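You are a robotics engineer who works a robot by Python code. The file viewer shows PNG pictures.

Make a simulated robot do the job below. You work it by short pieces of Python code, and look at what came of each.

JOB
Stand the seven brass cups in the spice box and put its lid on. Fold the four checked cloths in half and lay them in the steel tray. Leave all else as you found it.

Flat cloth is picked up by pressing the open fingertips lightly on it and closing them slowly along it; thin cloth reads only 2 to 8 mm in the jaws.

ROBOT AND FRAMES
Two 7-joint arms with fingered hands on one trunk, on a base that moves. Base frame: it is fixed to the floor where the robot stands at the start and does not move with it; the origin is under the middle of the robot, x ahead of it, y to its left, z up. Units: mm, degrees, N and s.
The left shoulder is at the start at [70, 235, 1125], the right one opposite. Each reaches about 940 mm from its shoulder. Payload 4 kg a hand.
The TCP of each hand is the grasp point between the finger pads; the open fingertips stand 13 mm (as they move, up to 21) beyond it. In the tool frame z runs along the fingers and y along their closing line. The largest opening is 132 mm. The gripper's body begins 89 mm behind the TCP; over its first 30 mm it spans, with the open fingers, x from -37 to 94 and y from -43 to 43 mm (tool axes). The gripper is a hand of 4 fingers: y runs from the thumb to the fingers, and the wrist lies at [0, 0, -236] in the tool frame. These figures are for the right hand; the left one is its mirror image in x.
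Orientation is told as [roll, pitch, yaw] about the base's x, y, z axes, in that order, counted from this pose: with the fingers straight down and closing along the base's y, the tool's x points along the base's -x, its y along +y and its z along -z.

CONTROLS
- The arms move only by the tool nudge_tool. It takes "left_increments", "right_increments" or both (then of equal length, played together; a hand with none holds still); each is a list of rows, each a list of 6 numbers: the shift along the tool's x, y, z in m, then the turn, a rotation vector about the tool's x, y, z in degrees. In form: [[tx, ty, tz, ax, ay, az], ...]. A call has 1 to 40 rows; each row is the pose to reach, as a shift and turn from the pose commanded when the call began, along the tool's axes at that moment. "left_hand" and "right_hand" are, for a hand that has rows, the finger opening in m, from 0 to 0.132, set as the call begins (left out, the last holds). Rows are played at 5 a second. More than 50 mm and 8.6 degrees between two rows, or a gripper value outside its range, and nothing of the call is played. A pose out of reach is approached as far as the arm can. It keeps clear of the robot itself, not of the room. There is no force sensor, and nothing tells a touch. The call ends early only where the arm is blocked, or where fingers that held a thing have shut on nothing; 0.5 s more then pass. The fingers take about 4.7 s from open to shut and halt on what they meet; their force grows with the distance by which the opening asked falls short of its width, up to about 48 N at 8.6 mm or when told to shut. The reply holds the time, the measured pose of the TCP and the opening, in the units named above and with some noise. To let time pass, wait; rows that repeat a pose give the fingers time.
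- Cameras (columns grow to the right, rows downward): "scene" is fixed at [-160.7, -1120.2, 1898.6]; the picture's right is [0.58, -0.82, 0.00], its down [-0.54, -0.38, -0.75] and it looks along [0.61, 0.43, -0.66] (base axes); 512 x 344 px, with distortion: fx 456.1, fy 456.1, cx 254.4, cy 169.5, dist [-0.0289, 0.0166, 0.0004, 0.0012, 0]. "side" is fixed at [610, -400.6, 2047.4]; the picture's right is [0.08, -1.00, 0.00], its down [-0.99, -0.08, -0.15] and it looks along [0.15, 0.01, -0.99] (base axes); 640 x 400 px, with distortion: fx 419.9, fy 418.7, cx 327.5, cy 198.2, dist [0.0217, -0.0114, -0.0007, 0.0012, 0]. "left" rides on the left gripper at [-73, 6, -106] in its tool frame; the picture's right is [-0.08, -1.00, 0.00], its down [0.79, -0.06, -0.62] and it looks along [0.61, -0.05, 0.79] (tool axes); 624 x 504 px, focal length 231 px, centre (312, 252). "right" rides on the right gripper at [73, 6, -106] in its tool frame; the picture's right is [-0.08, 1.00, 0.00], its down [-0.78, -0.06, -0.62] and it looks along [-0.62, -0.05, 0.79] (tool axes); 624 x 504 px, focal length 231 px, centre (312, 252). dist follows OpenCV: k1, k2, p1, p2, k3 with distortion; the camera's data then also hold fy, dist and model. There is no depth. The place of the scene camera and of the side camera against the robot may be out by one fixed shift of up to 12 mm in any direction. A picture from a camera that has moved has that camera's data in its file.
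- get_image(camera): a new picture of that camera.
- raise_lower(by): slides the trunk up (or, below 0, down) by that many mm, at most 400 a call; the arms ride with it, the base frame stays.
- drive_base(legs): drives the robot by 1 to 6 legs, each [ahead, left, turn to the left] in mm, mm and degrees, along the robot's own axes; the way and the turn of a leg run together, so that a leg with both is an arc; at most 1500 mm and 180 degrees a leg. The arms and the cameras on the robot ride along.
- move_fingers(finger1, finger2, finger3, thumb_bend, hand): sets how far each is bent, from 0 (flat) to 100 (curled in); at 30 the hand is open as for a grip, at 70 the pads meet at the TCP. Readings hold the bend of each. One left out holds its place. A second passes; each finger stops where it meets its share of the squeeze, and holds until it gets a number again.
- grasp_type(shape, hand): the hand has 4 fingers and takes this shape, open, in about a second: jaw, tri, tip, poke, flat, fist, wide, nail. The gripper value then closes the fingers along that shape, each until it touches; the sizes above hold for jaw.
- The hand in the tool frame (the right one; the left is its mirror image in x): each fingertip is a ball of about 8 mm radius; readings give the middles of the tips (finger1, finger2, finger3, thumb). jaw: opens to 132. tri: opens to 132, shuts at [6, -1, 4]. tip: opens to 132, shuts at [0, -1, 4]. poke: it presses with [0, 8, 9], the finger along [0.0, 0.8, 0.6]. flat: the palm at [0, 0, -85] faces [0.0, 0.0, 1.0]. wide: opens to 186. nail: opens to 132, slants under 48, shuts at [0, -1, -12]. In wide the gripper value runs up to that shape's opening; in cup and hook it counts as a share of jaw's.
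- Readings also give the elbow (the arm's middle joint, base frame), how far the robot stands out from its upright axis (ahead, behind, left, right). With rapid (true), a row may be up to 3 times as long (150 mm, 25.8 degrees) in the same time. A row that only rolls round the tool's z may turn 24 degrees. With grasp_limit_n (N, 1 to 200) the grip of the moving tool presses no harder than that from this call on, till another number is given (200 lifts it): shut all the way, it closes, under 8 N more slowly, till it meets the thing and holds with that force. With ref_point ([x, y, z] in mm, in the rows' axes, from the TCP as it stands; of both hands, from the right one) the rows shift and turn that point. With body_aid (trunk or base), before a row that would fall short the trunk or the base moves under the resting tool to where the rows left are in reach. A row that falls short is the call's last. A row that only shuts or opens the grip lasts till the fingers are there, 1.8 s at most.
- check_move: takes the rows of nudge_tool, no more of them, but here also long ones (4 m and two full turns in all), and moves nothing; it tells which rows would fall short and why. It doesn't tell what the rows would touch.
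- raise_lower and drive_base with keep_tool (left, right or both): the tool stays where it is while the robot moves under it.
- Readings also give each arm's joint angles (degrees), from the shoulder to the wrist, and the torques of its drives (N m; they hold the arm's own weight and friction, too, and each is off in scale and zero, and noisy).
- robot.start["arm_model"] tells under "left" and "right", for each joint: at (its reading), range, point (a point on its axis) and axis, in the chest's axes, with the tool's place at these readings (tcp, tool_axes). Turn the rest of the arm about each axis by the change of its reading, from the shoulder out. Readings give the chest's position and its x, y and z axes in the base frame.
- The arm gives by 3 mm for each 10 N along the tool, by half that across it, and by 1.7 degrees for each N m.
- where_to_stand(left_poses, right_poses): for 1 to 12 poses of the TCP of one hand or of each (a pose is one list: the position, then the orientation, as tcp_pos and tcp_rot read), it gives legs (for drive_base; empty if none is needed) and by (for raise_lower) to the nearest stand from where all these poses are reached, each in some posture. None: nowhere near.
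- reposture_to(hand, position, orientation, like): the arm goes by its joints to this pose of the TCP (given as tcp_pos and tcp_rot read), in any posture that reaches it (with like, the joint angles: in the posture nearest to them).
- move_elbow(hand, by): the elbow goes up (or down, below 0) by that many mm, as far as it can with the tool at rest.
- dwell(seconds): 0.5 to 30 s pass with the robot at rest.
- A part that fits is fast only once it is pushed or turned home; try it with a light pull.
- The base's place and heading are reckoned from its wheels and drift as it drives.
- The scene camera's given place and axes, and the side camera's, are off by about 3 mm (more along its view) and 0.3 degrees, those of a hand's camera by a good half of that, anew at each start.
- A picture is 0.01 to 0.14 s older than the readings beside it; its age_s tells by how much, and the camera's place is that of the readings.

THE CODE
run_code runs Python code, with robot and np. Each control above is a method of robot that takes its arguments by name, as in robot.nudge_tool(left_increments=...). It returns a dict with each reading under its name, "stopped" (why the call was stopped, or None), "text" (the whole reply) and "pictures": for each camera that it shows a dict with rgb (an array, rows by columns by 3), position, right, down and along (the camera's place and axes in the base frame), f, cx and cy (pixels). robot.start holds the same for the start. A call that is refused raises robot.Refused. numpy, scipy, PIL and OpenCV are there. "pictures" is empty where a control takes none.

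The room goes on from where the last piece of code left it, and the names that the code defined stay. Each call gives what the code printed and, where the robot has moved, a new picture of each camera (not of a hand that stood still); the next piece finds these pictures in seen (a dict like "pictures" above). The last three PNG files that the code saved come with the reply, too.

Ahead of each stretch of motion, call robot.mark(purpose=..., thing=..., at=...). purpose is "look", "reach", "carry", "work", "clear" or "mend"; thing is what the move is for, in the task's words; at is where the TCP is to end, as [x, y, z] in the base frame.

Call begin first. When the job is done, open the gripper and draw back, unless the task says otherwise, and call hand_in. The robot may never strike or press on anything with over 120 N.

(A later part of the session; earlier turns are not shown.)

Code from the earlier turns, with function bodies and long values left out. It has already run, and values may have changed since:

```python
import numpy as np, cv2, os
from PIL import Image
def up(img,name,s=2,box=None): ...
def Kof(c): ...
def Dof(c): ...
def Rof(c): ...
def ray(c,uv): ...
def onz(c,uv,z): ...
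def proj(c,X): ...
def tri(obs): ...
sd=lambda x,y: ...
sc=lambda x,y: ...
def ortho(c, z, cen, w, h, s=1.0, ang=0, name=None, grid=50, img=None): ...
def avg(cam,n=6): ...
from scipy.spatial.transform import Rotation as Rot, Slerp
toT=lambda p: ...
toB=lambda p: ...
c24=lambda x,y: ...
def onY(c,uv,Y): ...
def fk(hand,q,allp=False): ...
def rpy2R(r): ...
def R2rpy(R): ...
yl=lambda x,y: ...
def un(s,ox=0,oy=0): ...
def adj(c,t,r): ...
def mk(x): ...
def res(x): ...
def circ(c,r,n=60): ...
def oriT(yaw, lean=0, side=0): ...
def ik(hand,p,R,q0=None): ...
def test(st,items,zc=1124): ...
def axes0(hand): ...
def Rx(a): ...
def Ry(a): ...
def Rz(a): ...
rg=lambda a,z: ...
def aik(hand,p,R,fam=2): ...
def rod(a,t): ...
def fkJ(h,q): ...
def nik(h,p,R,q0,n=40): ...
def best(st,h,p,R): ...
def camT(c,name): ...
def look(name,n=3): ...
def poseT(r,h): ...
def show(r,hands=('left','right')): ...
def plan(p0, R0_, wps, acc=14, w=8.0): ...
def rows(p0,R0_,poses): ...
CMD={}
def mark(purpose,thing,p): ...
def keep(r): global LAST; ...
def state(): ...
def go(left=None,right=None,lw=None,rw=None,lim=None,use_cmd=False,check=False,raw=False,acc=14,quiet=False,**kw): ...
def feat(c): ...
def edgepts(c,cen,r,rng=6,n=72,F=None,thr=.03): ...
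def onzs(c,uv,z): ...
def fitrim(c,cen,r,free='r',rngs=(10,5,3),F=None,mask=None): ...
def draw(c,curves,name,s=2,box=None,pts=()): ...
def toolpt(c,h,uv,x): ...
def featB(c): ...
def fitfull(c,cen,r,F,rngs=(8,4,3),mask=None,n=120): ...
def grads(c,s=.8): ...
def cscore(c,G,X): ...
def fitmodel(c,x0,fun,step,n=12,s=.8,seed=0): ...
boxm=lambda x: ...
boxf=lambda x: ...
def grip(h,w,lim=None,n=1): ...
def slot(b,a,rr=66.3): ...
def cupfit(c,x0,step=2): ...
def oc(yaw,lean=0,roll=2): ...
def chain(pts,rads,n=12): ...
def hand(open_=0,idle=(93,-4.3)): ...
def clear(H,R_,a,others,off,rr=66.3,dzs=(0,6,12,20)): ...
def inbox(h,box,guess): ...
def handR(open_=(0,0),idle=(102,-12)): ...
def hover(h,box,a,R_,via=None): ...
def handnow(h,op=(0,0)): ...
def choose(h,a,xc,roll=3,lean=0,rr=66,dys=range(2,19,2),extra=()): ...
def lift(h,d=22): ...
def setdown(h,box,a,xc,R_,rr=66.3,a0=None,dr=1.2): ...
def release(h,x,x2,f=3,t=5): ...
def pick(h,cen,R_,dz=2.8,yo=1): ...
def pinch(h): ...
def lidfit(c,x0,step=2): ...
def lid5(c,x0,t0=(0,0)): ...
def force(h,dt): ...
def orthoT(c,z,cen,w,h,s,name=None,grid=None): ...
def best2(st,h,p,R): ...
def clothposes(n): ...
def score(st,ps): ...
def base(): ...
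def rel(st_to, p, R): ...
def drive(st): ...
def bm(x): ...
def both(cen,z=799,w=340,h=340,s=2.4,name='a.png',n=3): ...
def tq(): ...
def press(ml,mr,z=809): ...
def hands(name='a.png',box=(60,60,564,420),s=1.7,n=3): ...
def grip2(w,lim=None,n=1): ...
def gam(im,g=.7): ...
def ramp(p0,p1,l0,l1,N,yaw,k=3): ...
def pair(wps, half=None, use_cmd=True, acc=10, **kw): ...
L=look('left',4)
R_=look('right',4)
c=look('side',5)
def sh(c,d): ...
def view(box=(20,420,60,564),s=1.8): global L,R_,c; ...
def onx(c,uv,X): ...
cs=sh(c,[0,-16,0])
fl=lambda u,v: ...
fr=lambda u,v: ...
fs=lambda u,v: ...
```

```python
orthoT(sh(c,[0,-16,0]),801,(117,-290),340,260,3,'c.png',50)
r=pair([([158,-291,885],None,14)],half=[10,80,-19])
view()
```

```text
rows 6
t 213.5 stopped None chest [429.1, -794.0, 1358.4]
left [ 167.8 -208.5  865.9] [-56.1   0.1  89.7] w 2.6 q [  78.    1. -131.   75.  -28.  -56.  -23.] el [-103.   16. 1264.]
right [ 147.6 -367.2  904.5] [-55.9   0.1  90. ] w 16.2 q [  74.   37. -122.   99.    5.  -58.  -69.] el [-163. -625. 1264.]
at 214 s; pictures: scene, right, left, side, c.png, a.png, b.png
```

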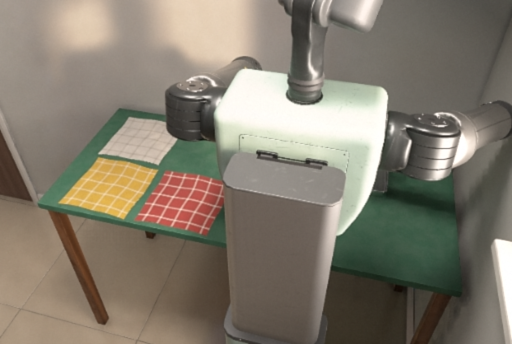

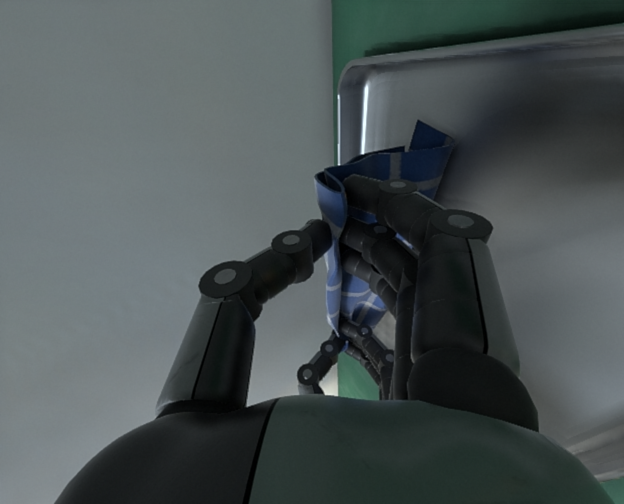

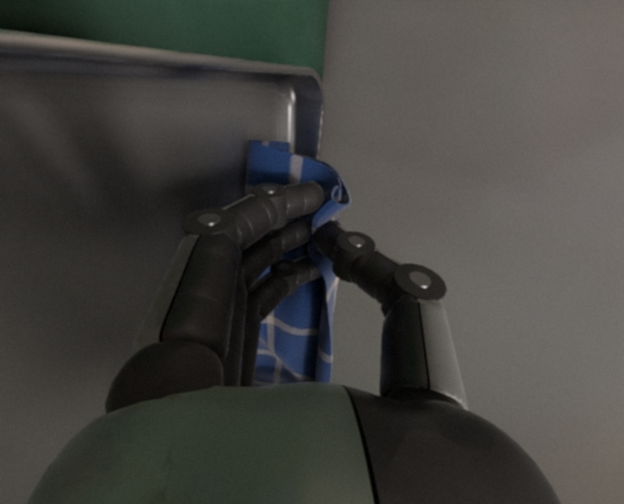

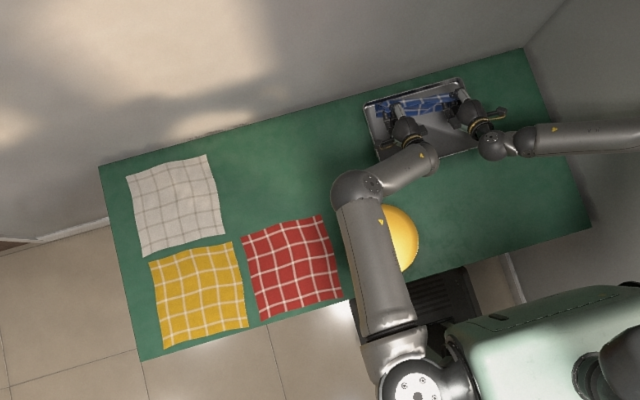

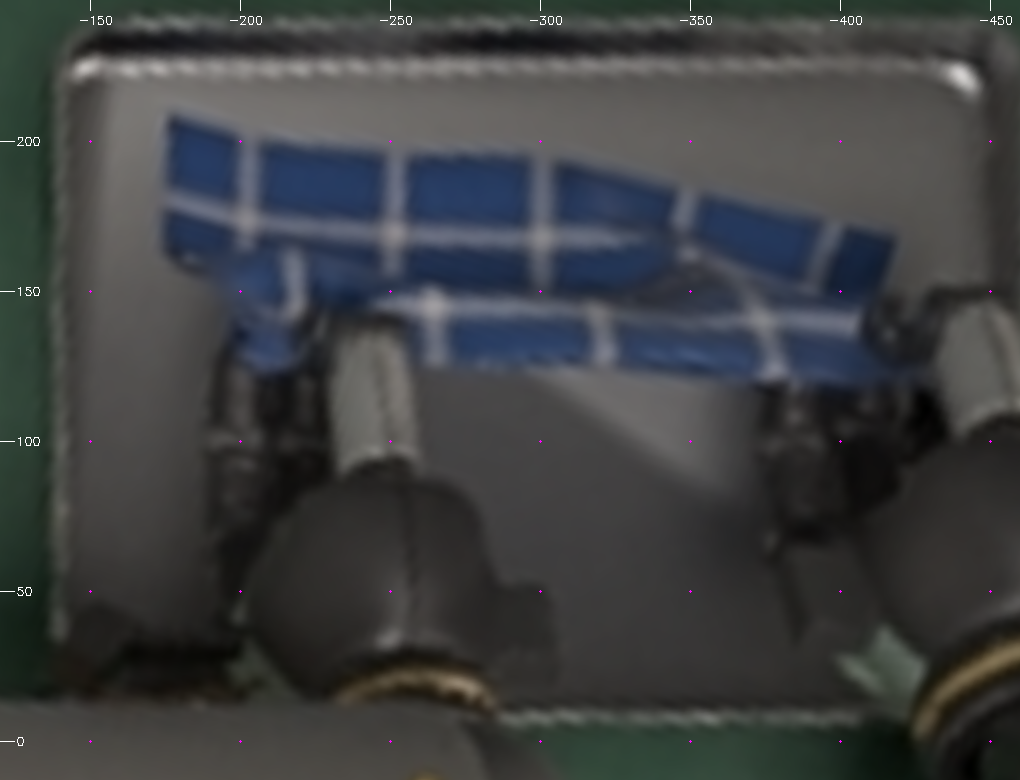

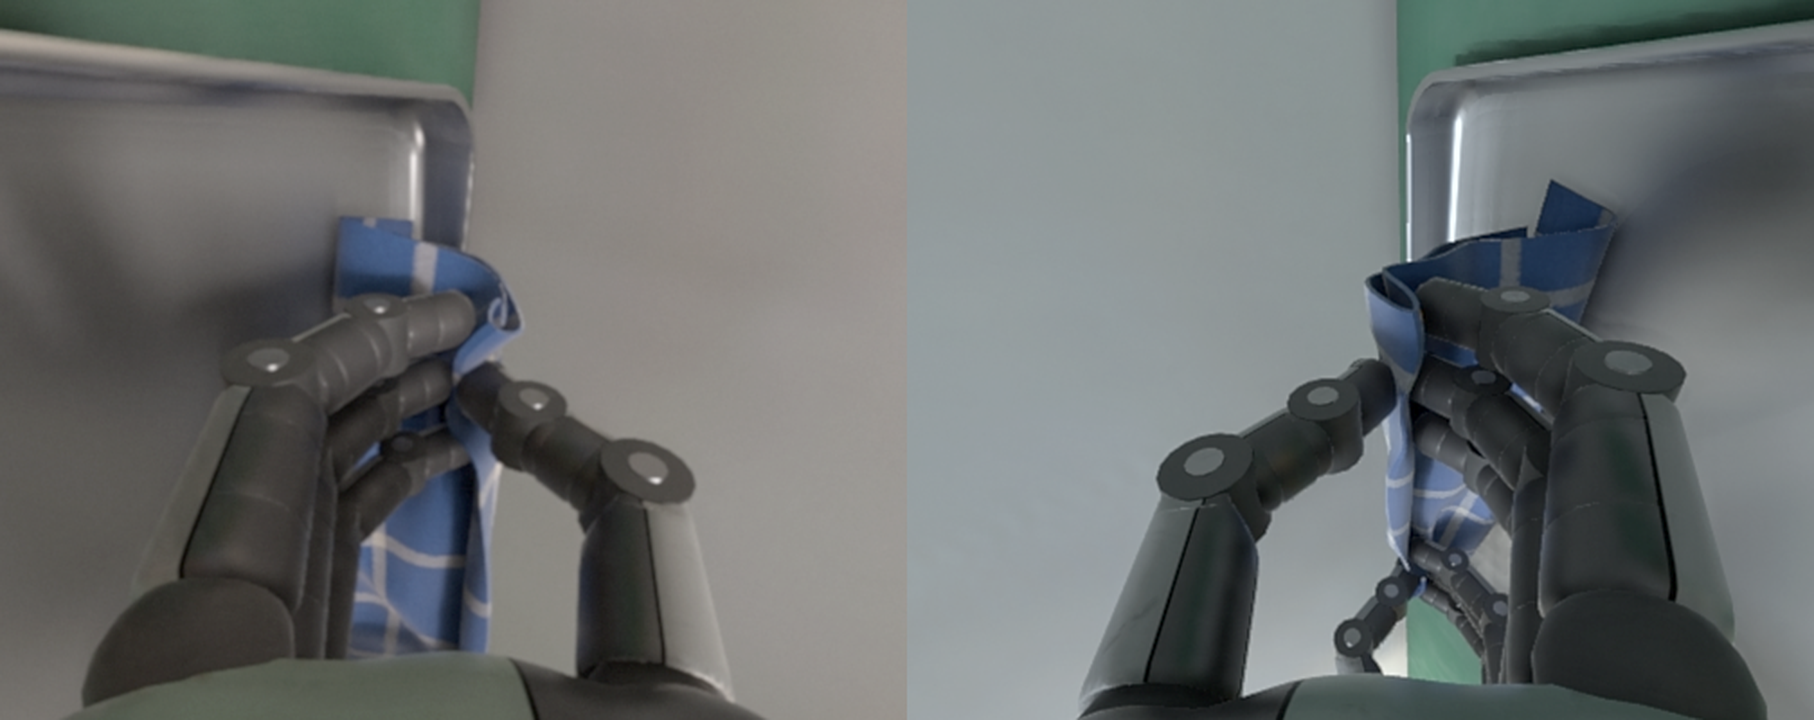

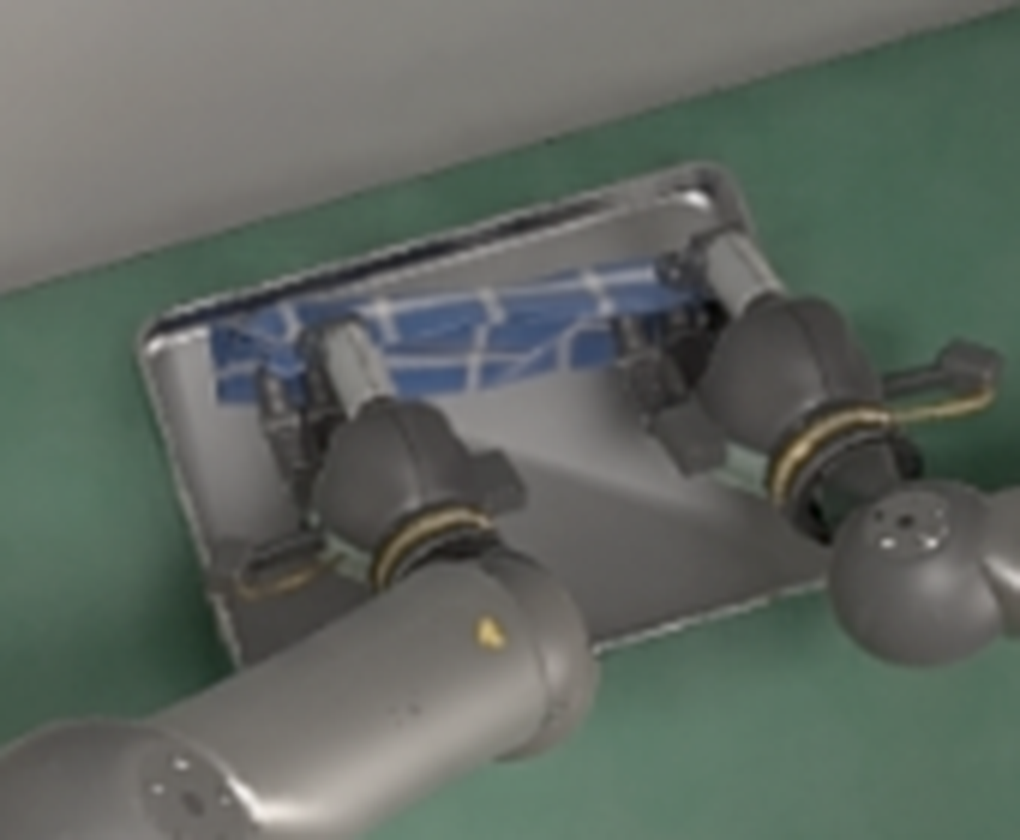

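```python
print('L bottom corner',onz(L,fl(412,221),802).round(),'C',onz(L,fl(338,218),808).round())
print('R bottom corner',onz(R_,fr(1552,180),801).round(),'C',onz(R_,fr(1614,213),806).round())
for X in(160,170,180): print(X,onx(R_,fr(1526,228),X).round(),onx(R_,fr(1510,240),X-8).round())
up(np.hstack([gam(L['rgb'][110:400,200:380],.5),gam(R_['rgb'][110:400,290:470],.5)]),'a.png',4.5)
orthoT(sh(c,[0,-16,0]),801,(117,-290),340,260,3,'c.png',50);
```

```text
L bottom corner [ 227. -180.  802.] C [ 180. -171.  808.]
R bottom corner [ 166. -408.  801.] C [ 137. -401.  806.]
160 [ 160. -396.  821.] [ 152. -397.  839.]
170 [ 170. -391.  807.] [ 162. -392.  826.]
180 [ 180. -387.  794.] [ 172. -388.  813.]
at 214 s; pictures: a.png, c.png
```

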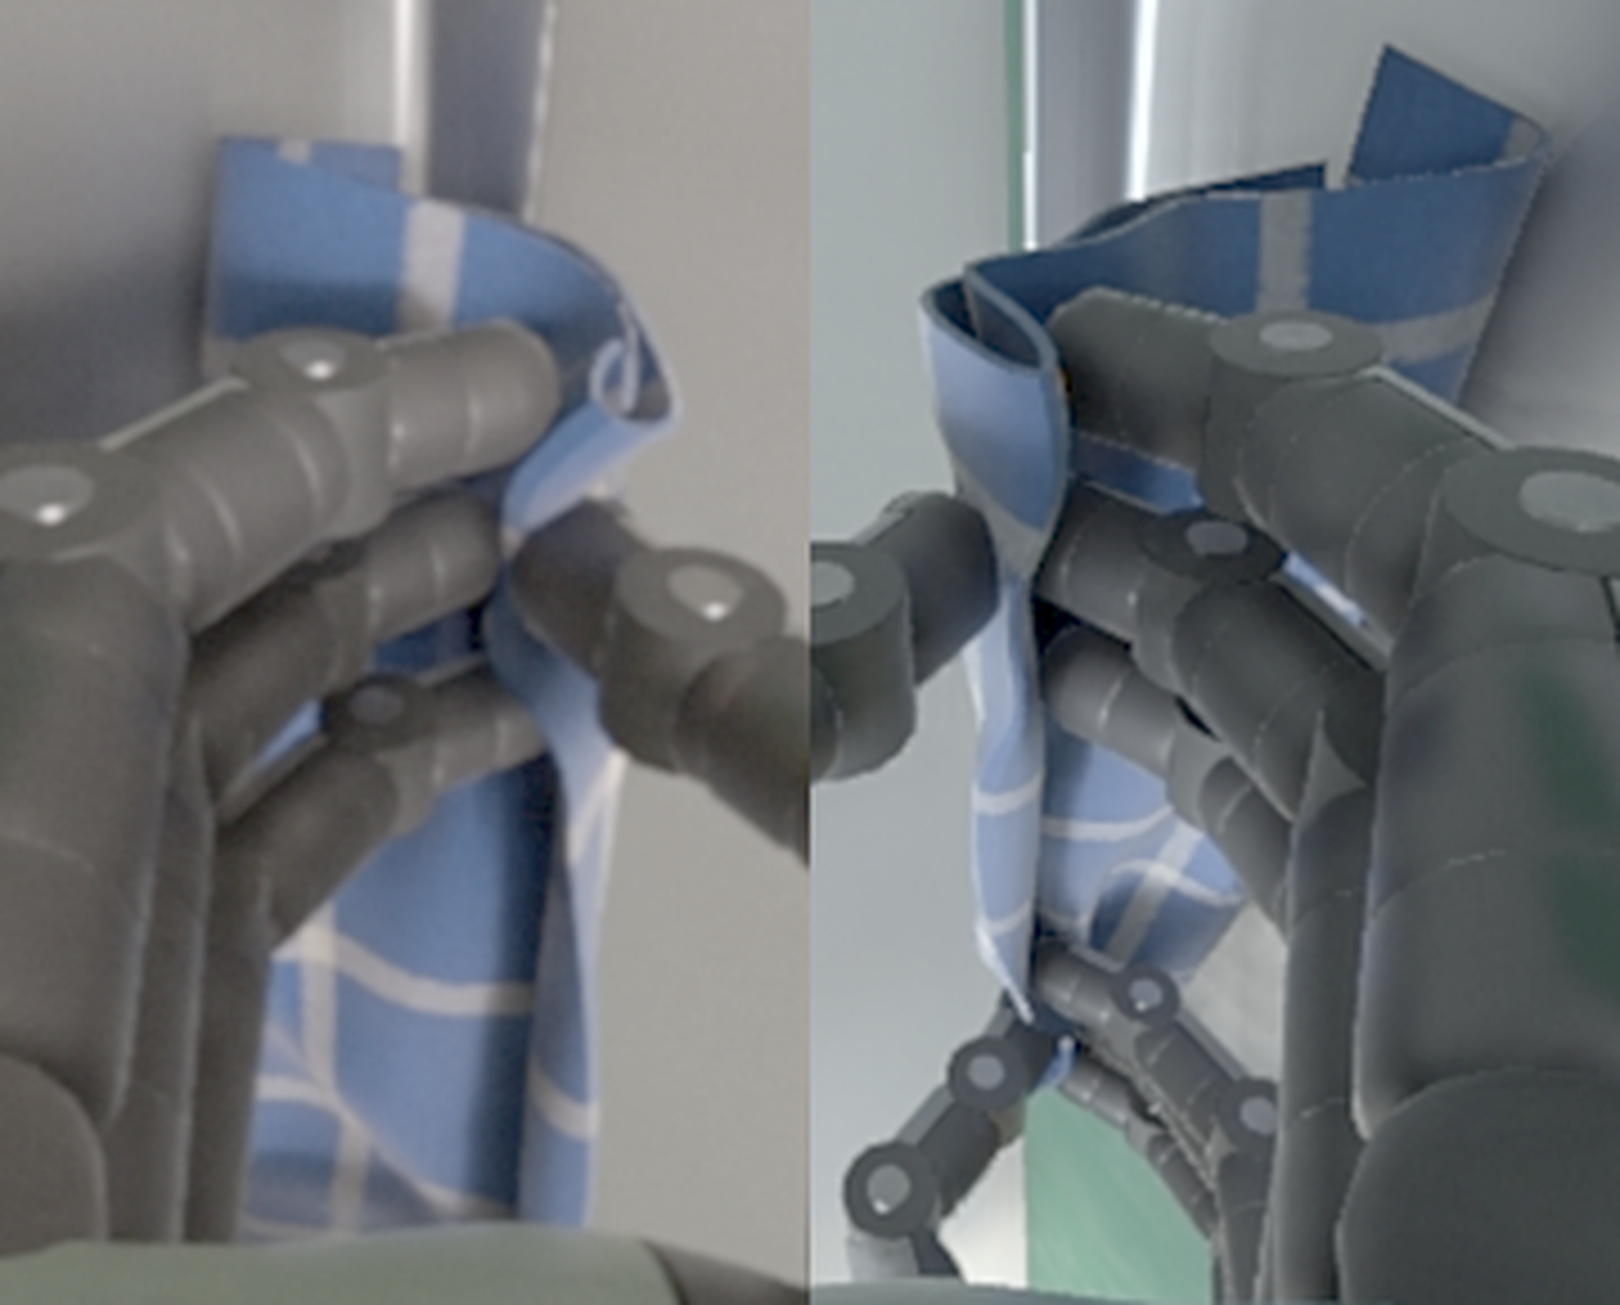

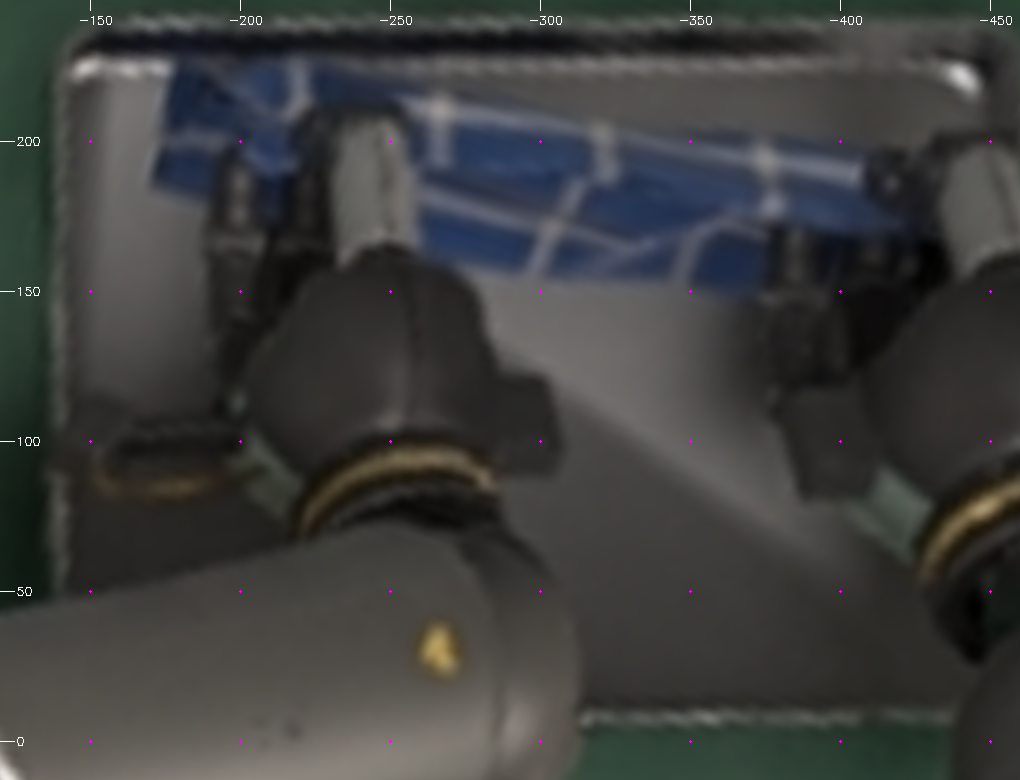

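```python
def two(wl,wr,N,**kw):
    # polyline per hand, same time base, eased; each waypoint (pos,R)
    out={}
    for h,w in(('left',wl),('right',wr)):
        P_=[CMD[h][0]]+[np.array(x[0],float) for x in w];Rs=[CMD[h][1]]
        for x in w: Rs.append(Rs[-1] if x[1] is None else x[1])
        n=len(w);sl=Slerp(np.arange(n+1),Rot.from_matrix(Rs));t=np.arange(1,N+1)/N;u=(.5*t+.5*(3*t**2-2*t**3))*n
        f=lambda x:np.array([np.interp(x,np.arange(n+1),[p[k] for p in P_]) for k in range(3)])
        out[h]=[((f(x-d)+f(x)+f(x+d))/3,sl(min(x,n)).as_matrix()) for x in u for d in[min(.2,x,n-x)]]
    return go(left=out['left'],right=out['right'],raw=True,use_cmd=True,**kw)
mark('work','fold the blue checked cloth in the tray',[99,-368,838])
r=two([([175,-212,859],None),([166,-212,851],None),([153,-213,841],None),([142,-214,831],None)],[([165,-371,892],None),([147,-370,877],None),([122,-369,857],None),([99,-368,838],None)],13)
view()
```

```text
rows 13
t 217.1 stopped None chest [428.9, -794.5, 1358.5]
left [ 141.9 -211.1  830.9] [-56.2   0.1  89.8] w 2.6 q [  72.    1. -131.   73.  -24.  -60.  -27.] el [-112.   14. 1234.]
right [  99.5 -364.8  838.9] [-55.9   0.   90. ] w 16.2 q [  66.   34. -128.   95.   24.  -59.  -80.] el [-173. -610. 1218.]
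at 217 s; pictures: scene, right, left, side, a.png, b.png
```

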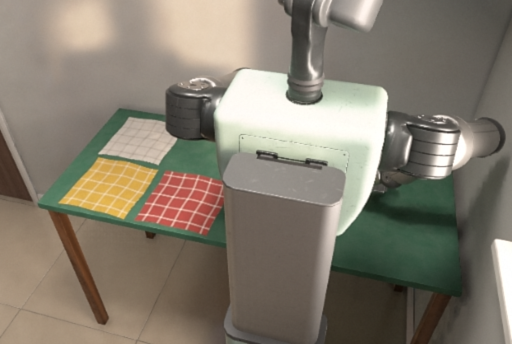

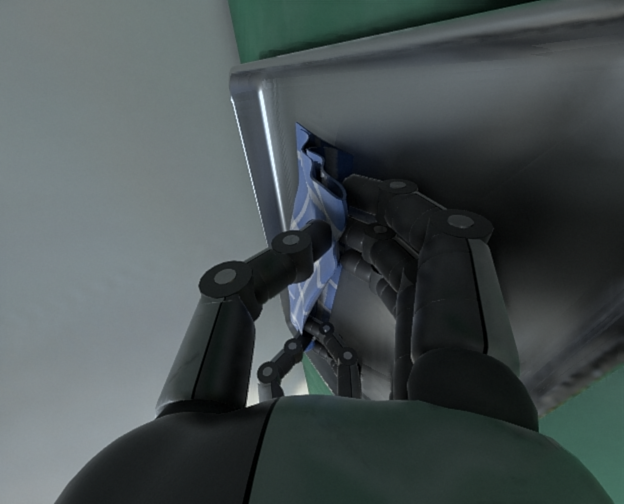

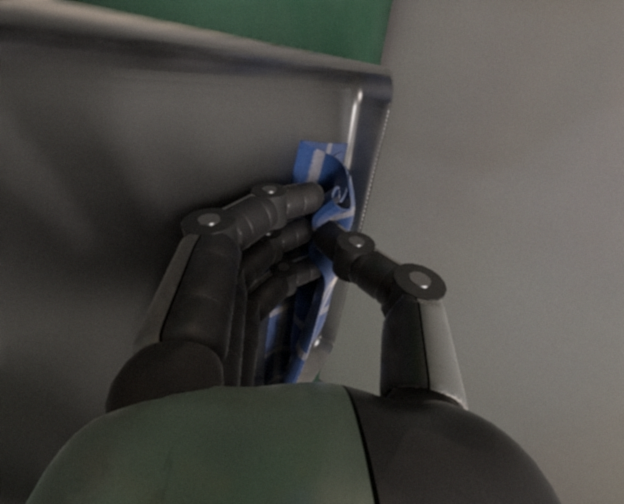

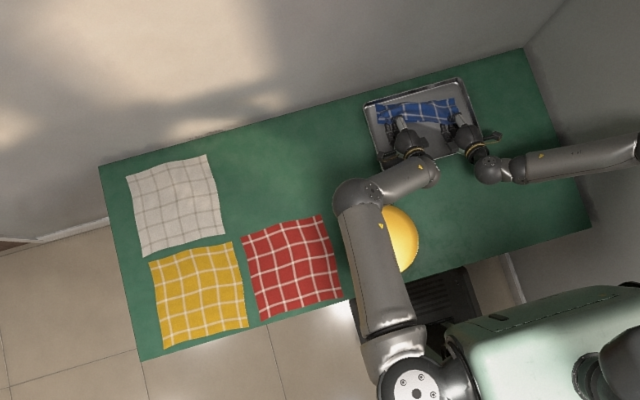

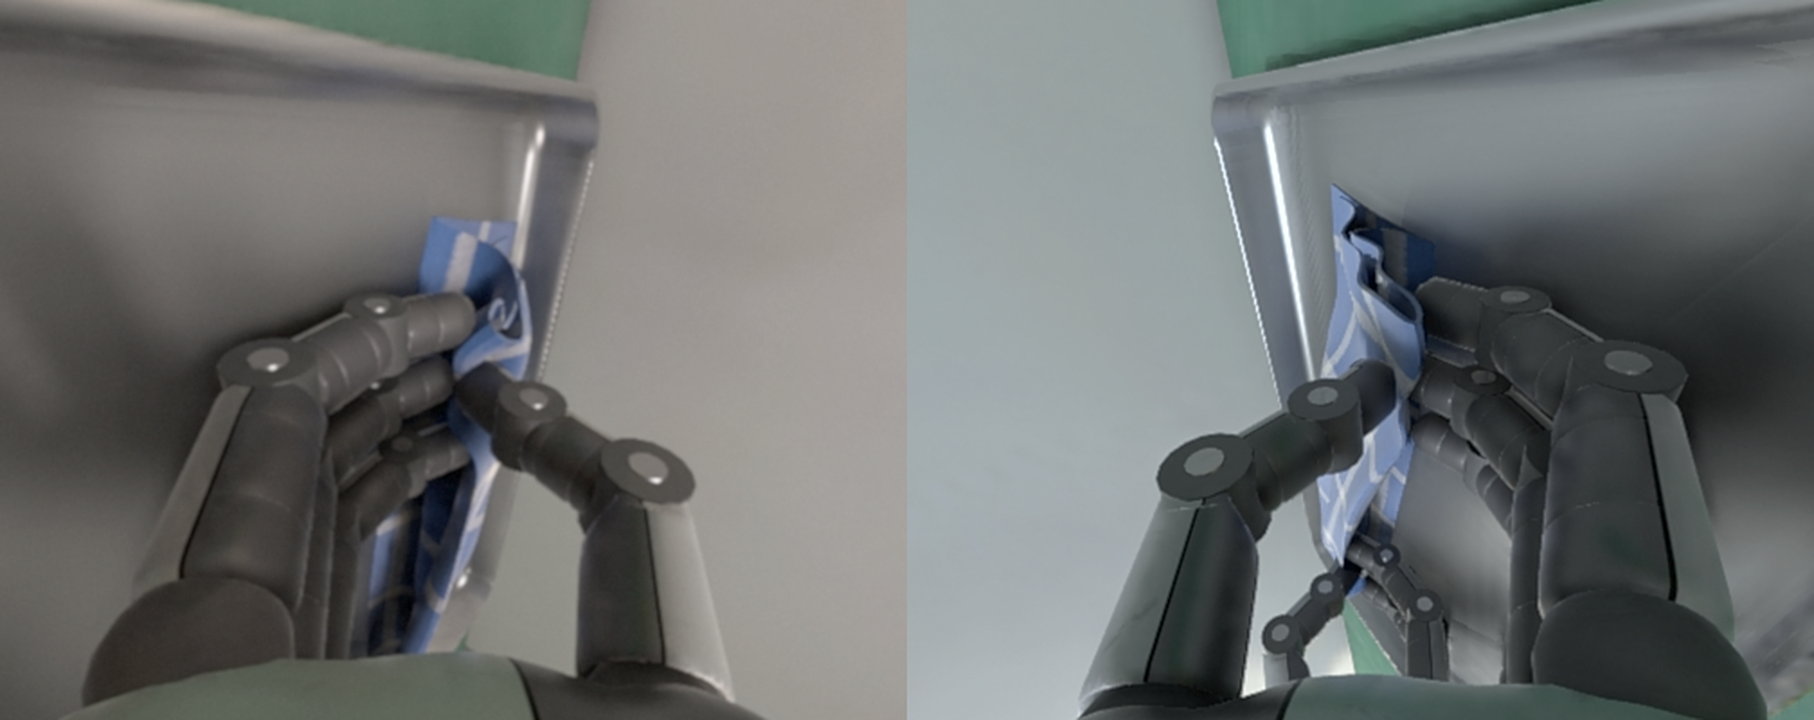

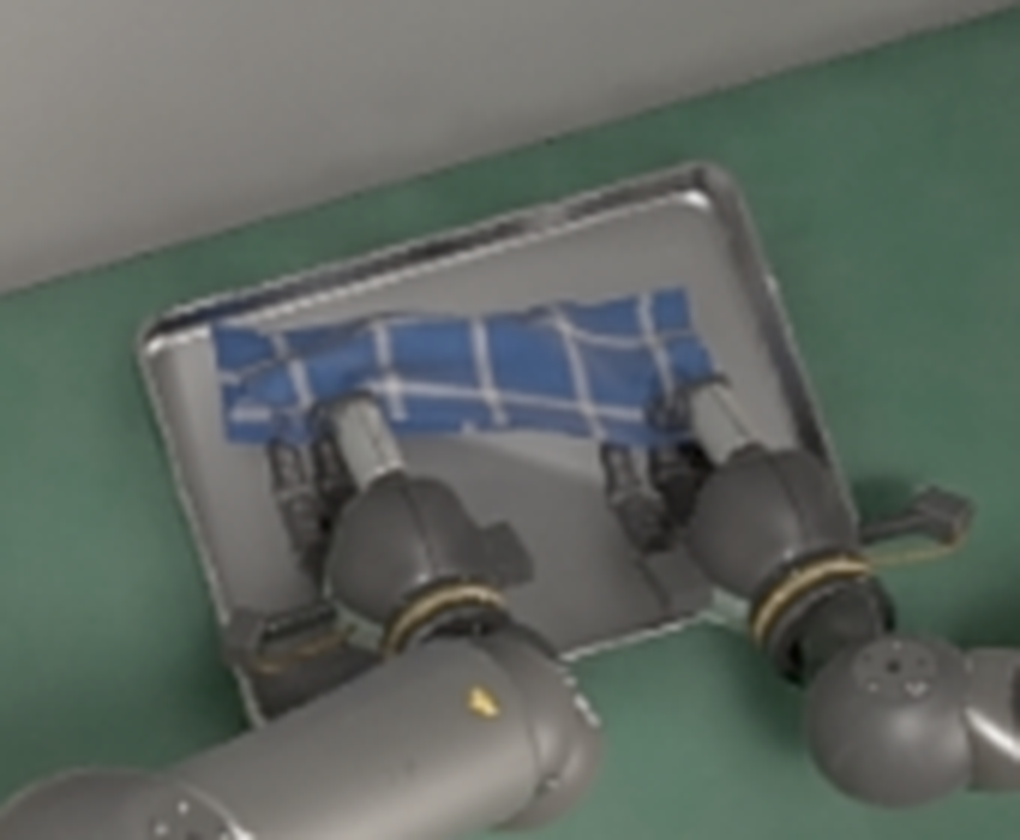

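```python
c=look('side',10)
o=orthoT(sh(c,[0,-16,0]),808,(150,-295),320,180,4.5,None,50);Image.fromarray(gam(np.asarray(o),.6)).save('c.png')
up(np.hstack([gam(L['rgb'][120:390,260:380],.5),gam(R_['rgb'][110:380,260:380],.5)]),'a.png',5);
```

```text
at 217 s; pictures: c.png, a.png
```

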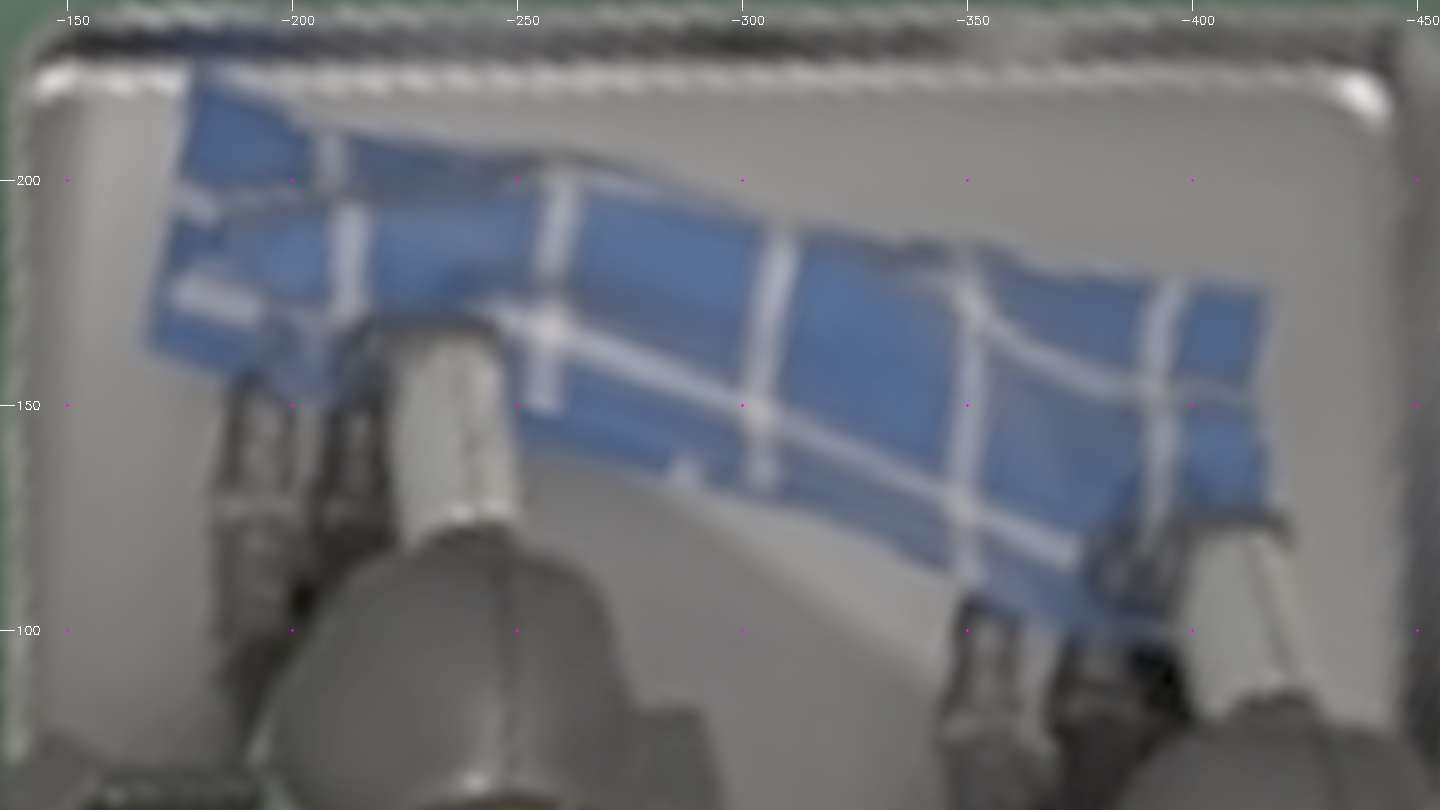

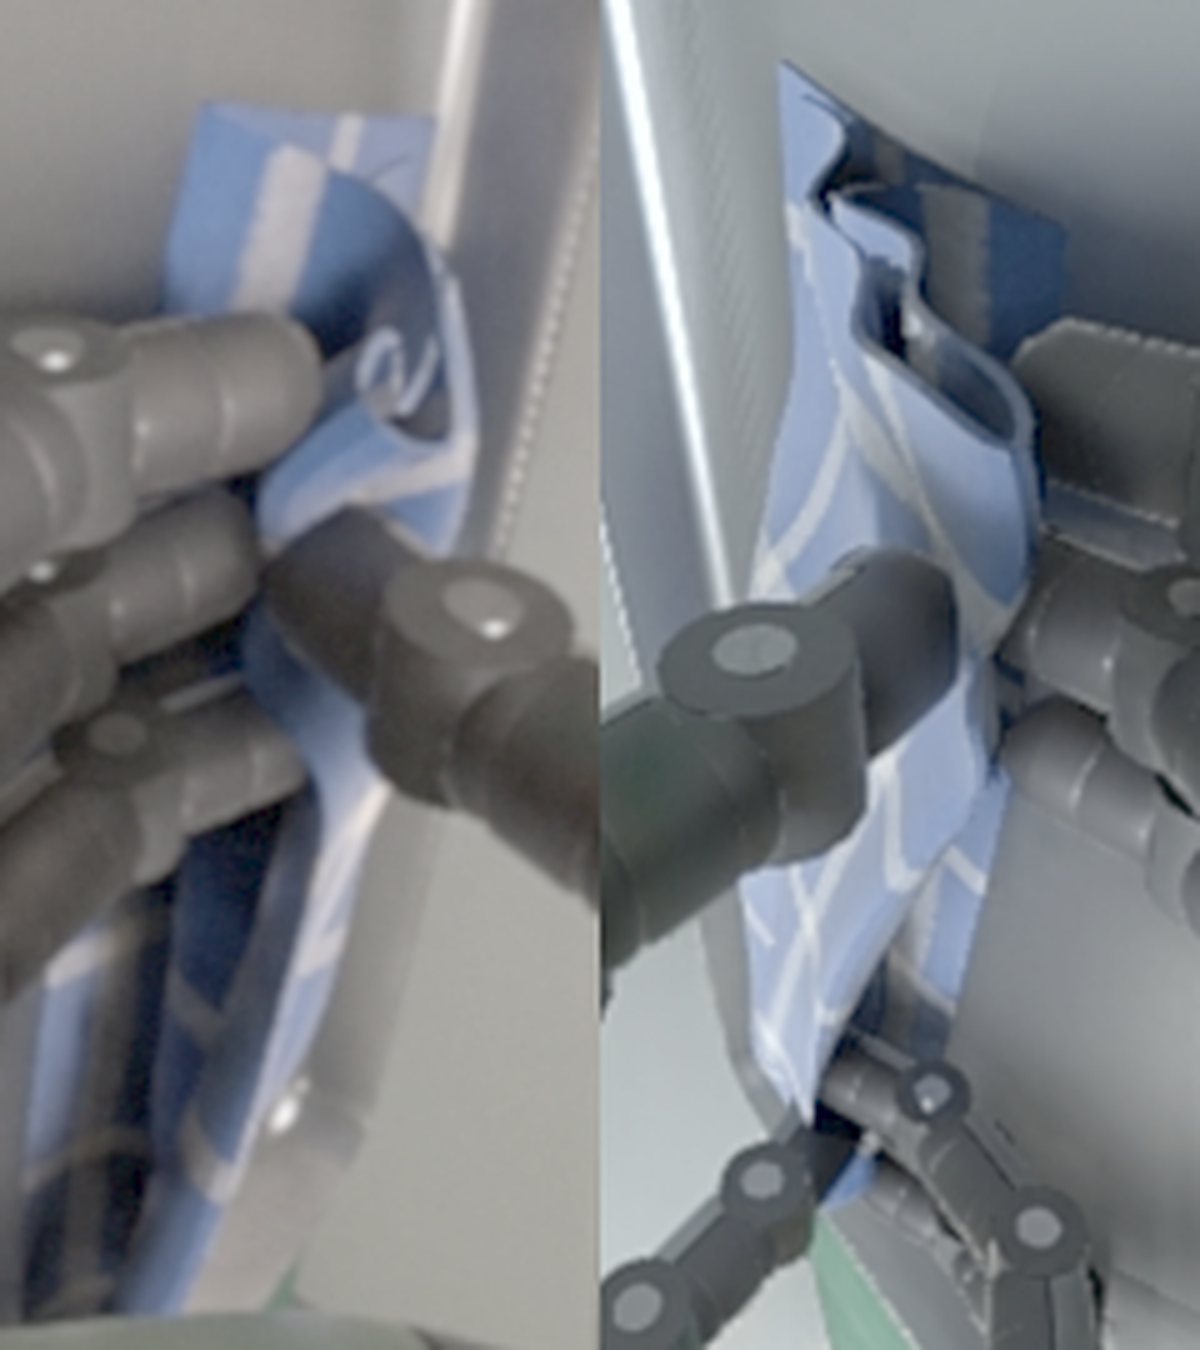

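```python
r=two([([116,-212,829],None)],[([87,-370,837],None)],5)
view();o=orthoT(sh(c,[0,-16,0]),808,(140,-295),320,200,4.5,None,50);Image.fromarray(gam(np.asarray(o),.6)).save('b.png')
```

```text
rows 5
t 218.6 stopped None chest [428.6, -794.4, 1358.6]
left [ 116.1 -208.8  829.3] [-56.1   0.1  89.8] w 2.6 q [  72.    2. -131.   78.  -24.  -64.  -26.] el [-113.   22. 1231.]
right [  87.  -366.5  837.5] [-55.9   0.   90. ] w 16.2 q [  64.   35. -128.   96.   29.  -60.  -85.] el [-182. -616. 1210.]
at 219 s; pictures: scene, right, left, side, a.png, b.png
```

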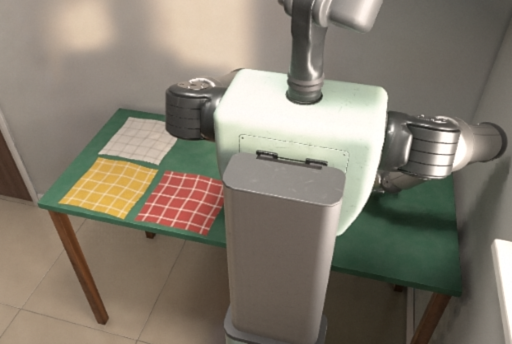

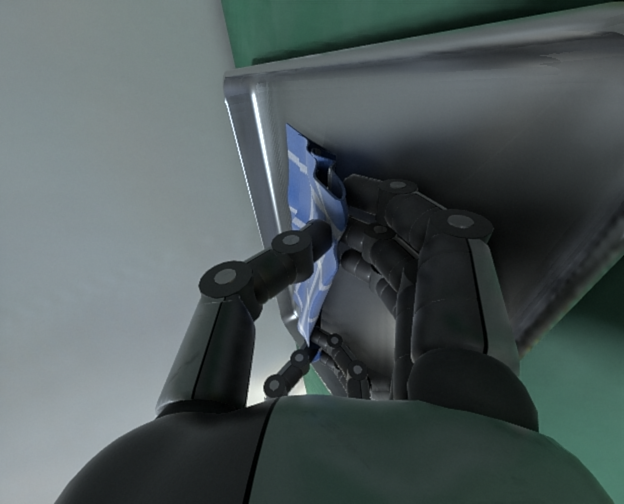

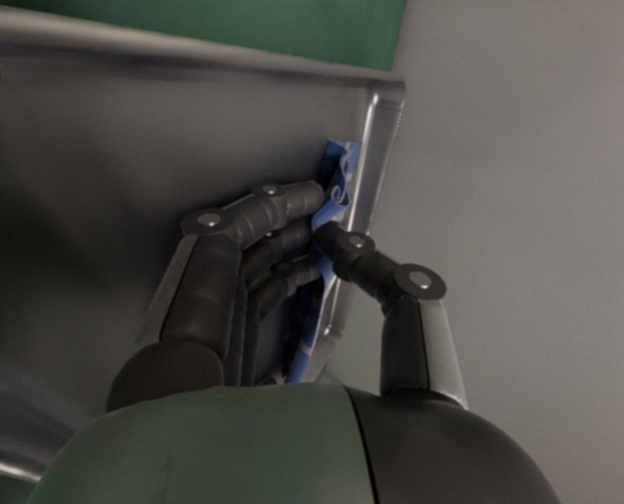

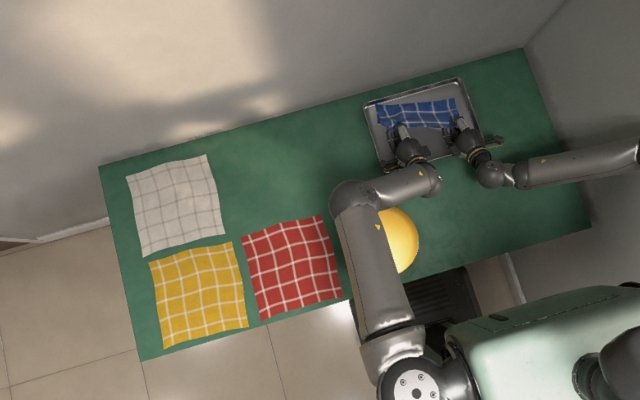

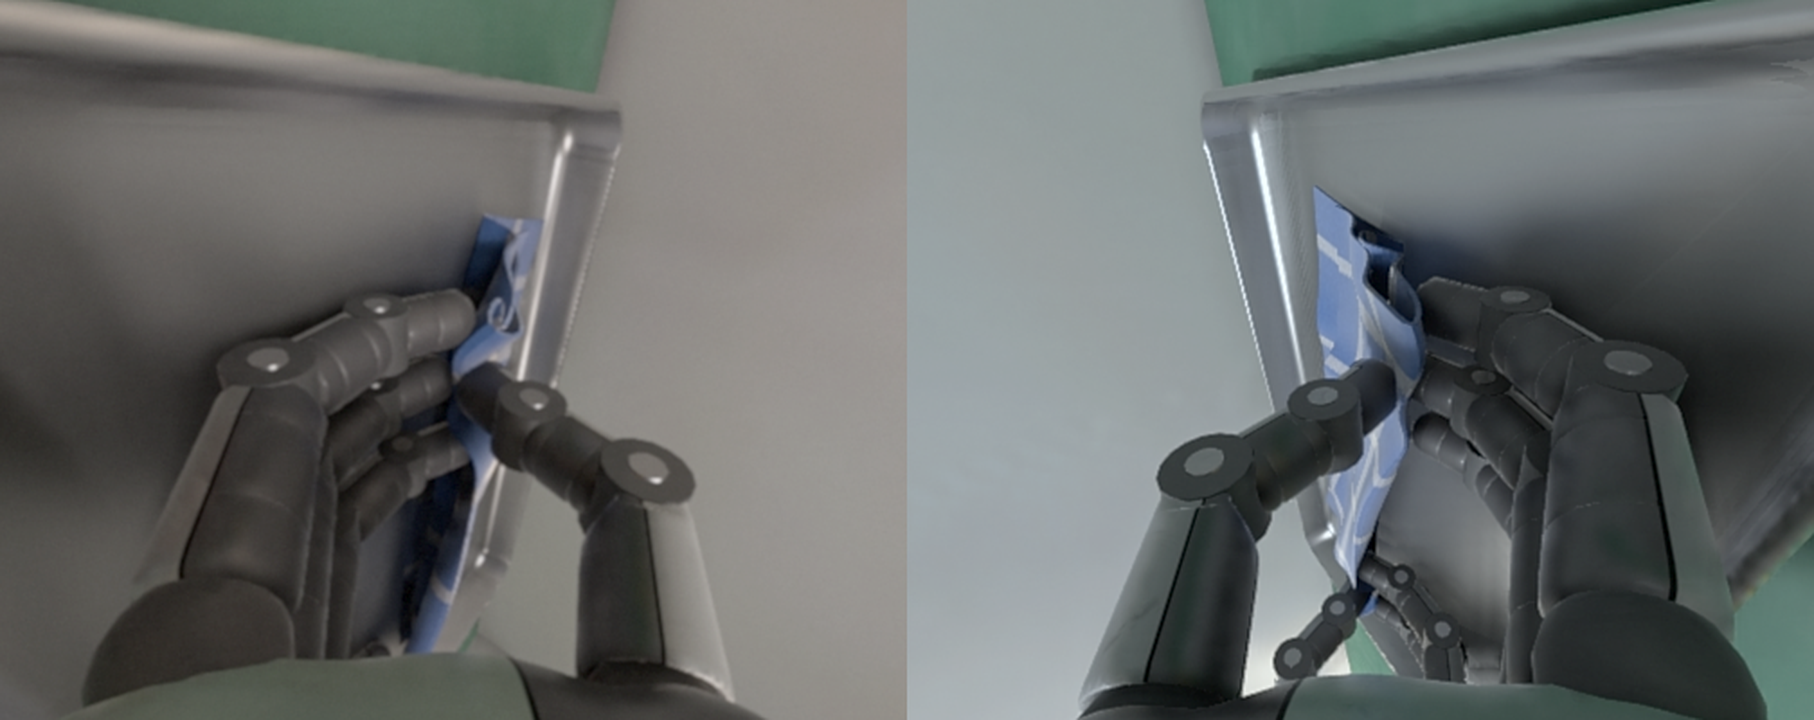

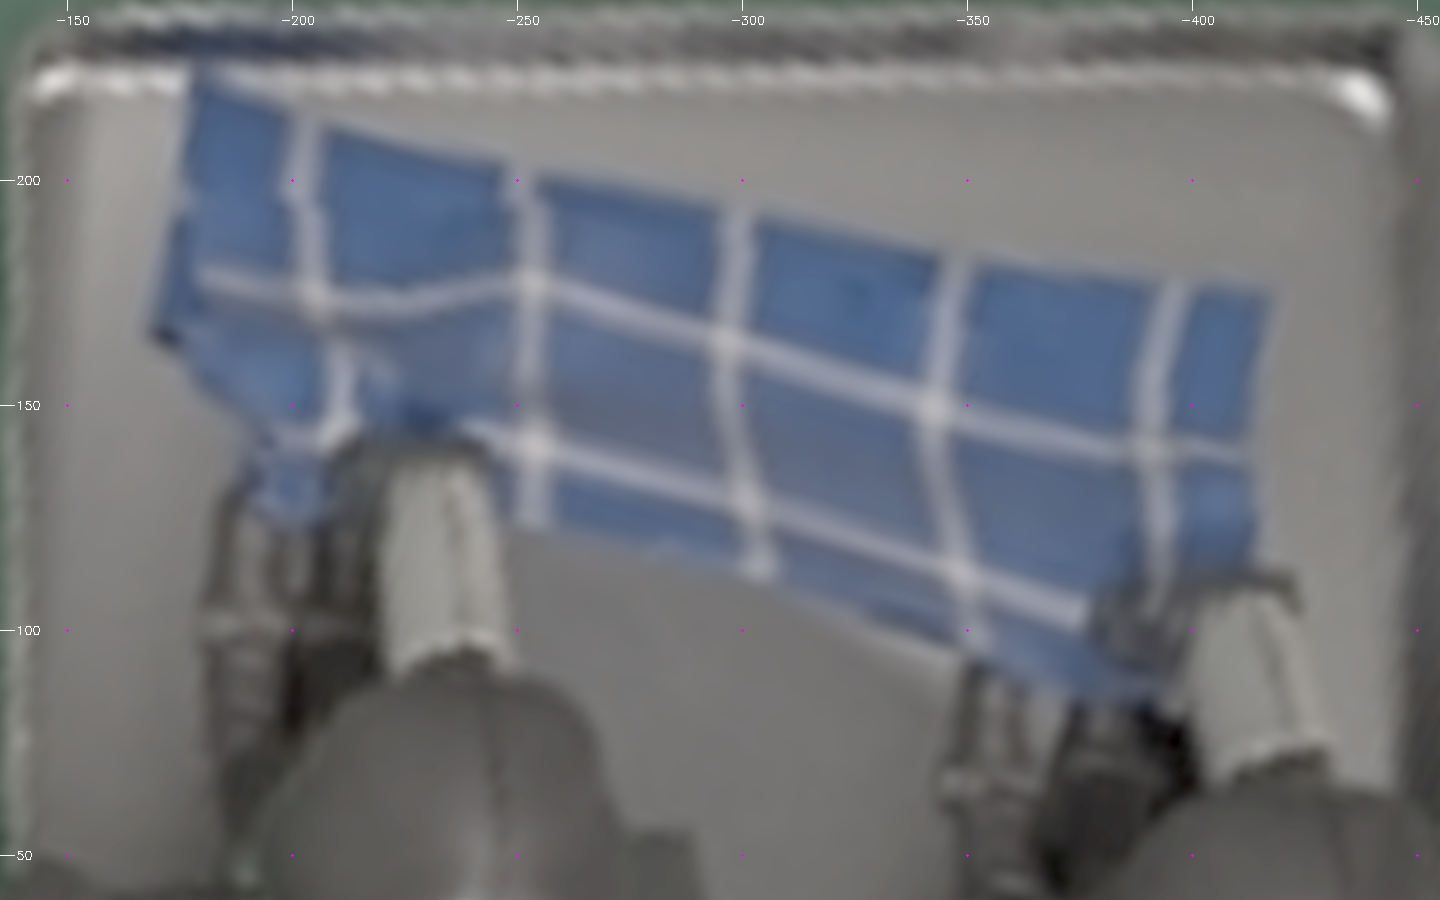

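```python
def toolpt(h,c,uv,x):
    p,R=state()[h];o,d=ray(c,uv);o=R.T@(o-p);d=R.T@d;return (o+d*(x-o[0])/d[0]).round(1)
for uv in((398,185),(461,221),(431,222),(491,224)): print(toolpt('right',R_,uv,33))
for uv in((291,240),(225,276)): print('thumb',toolpt('right',R_,uv,10))
for uv in((269,190),(208,220)): print('L',toolpt('left',L,uv,-33))
up(np.hstack([gam(L['rgb'][120:260,280:400],.5),gam(R_['rgb'][110:250,260:380],.5)]),'a.png',7);
```

```text
[ 33.   37.1 -14.9]
[ 33.   47.3 -45.2]
[ 33.   38.6 -44.6]
[ 33.   54.5 -47.9]
thumb [ 10.  -10.1 -16.2]
thumb [ 10.  -35.4 -38.7]
L [-33.   20.5 -15.3]
L [-33.   36.  -41.8]
at 219 s; pictures: a.png
```

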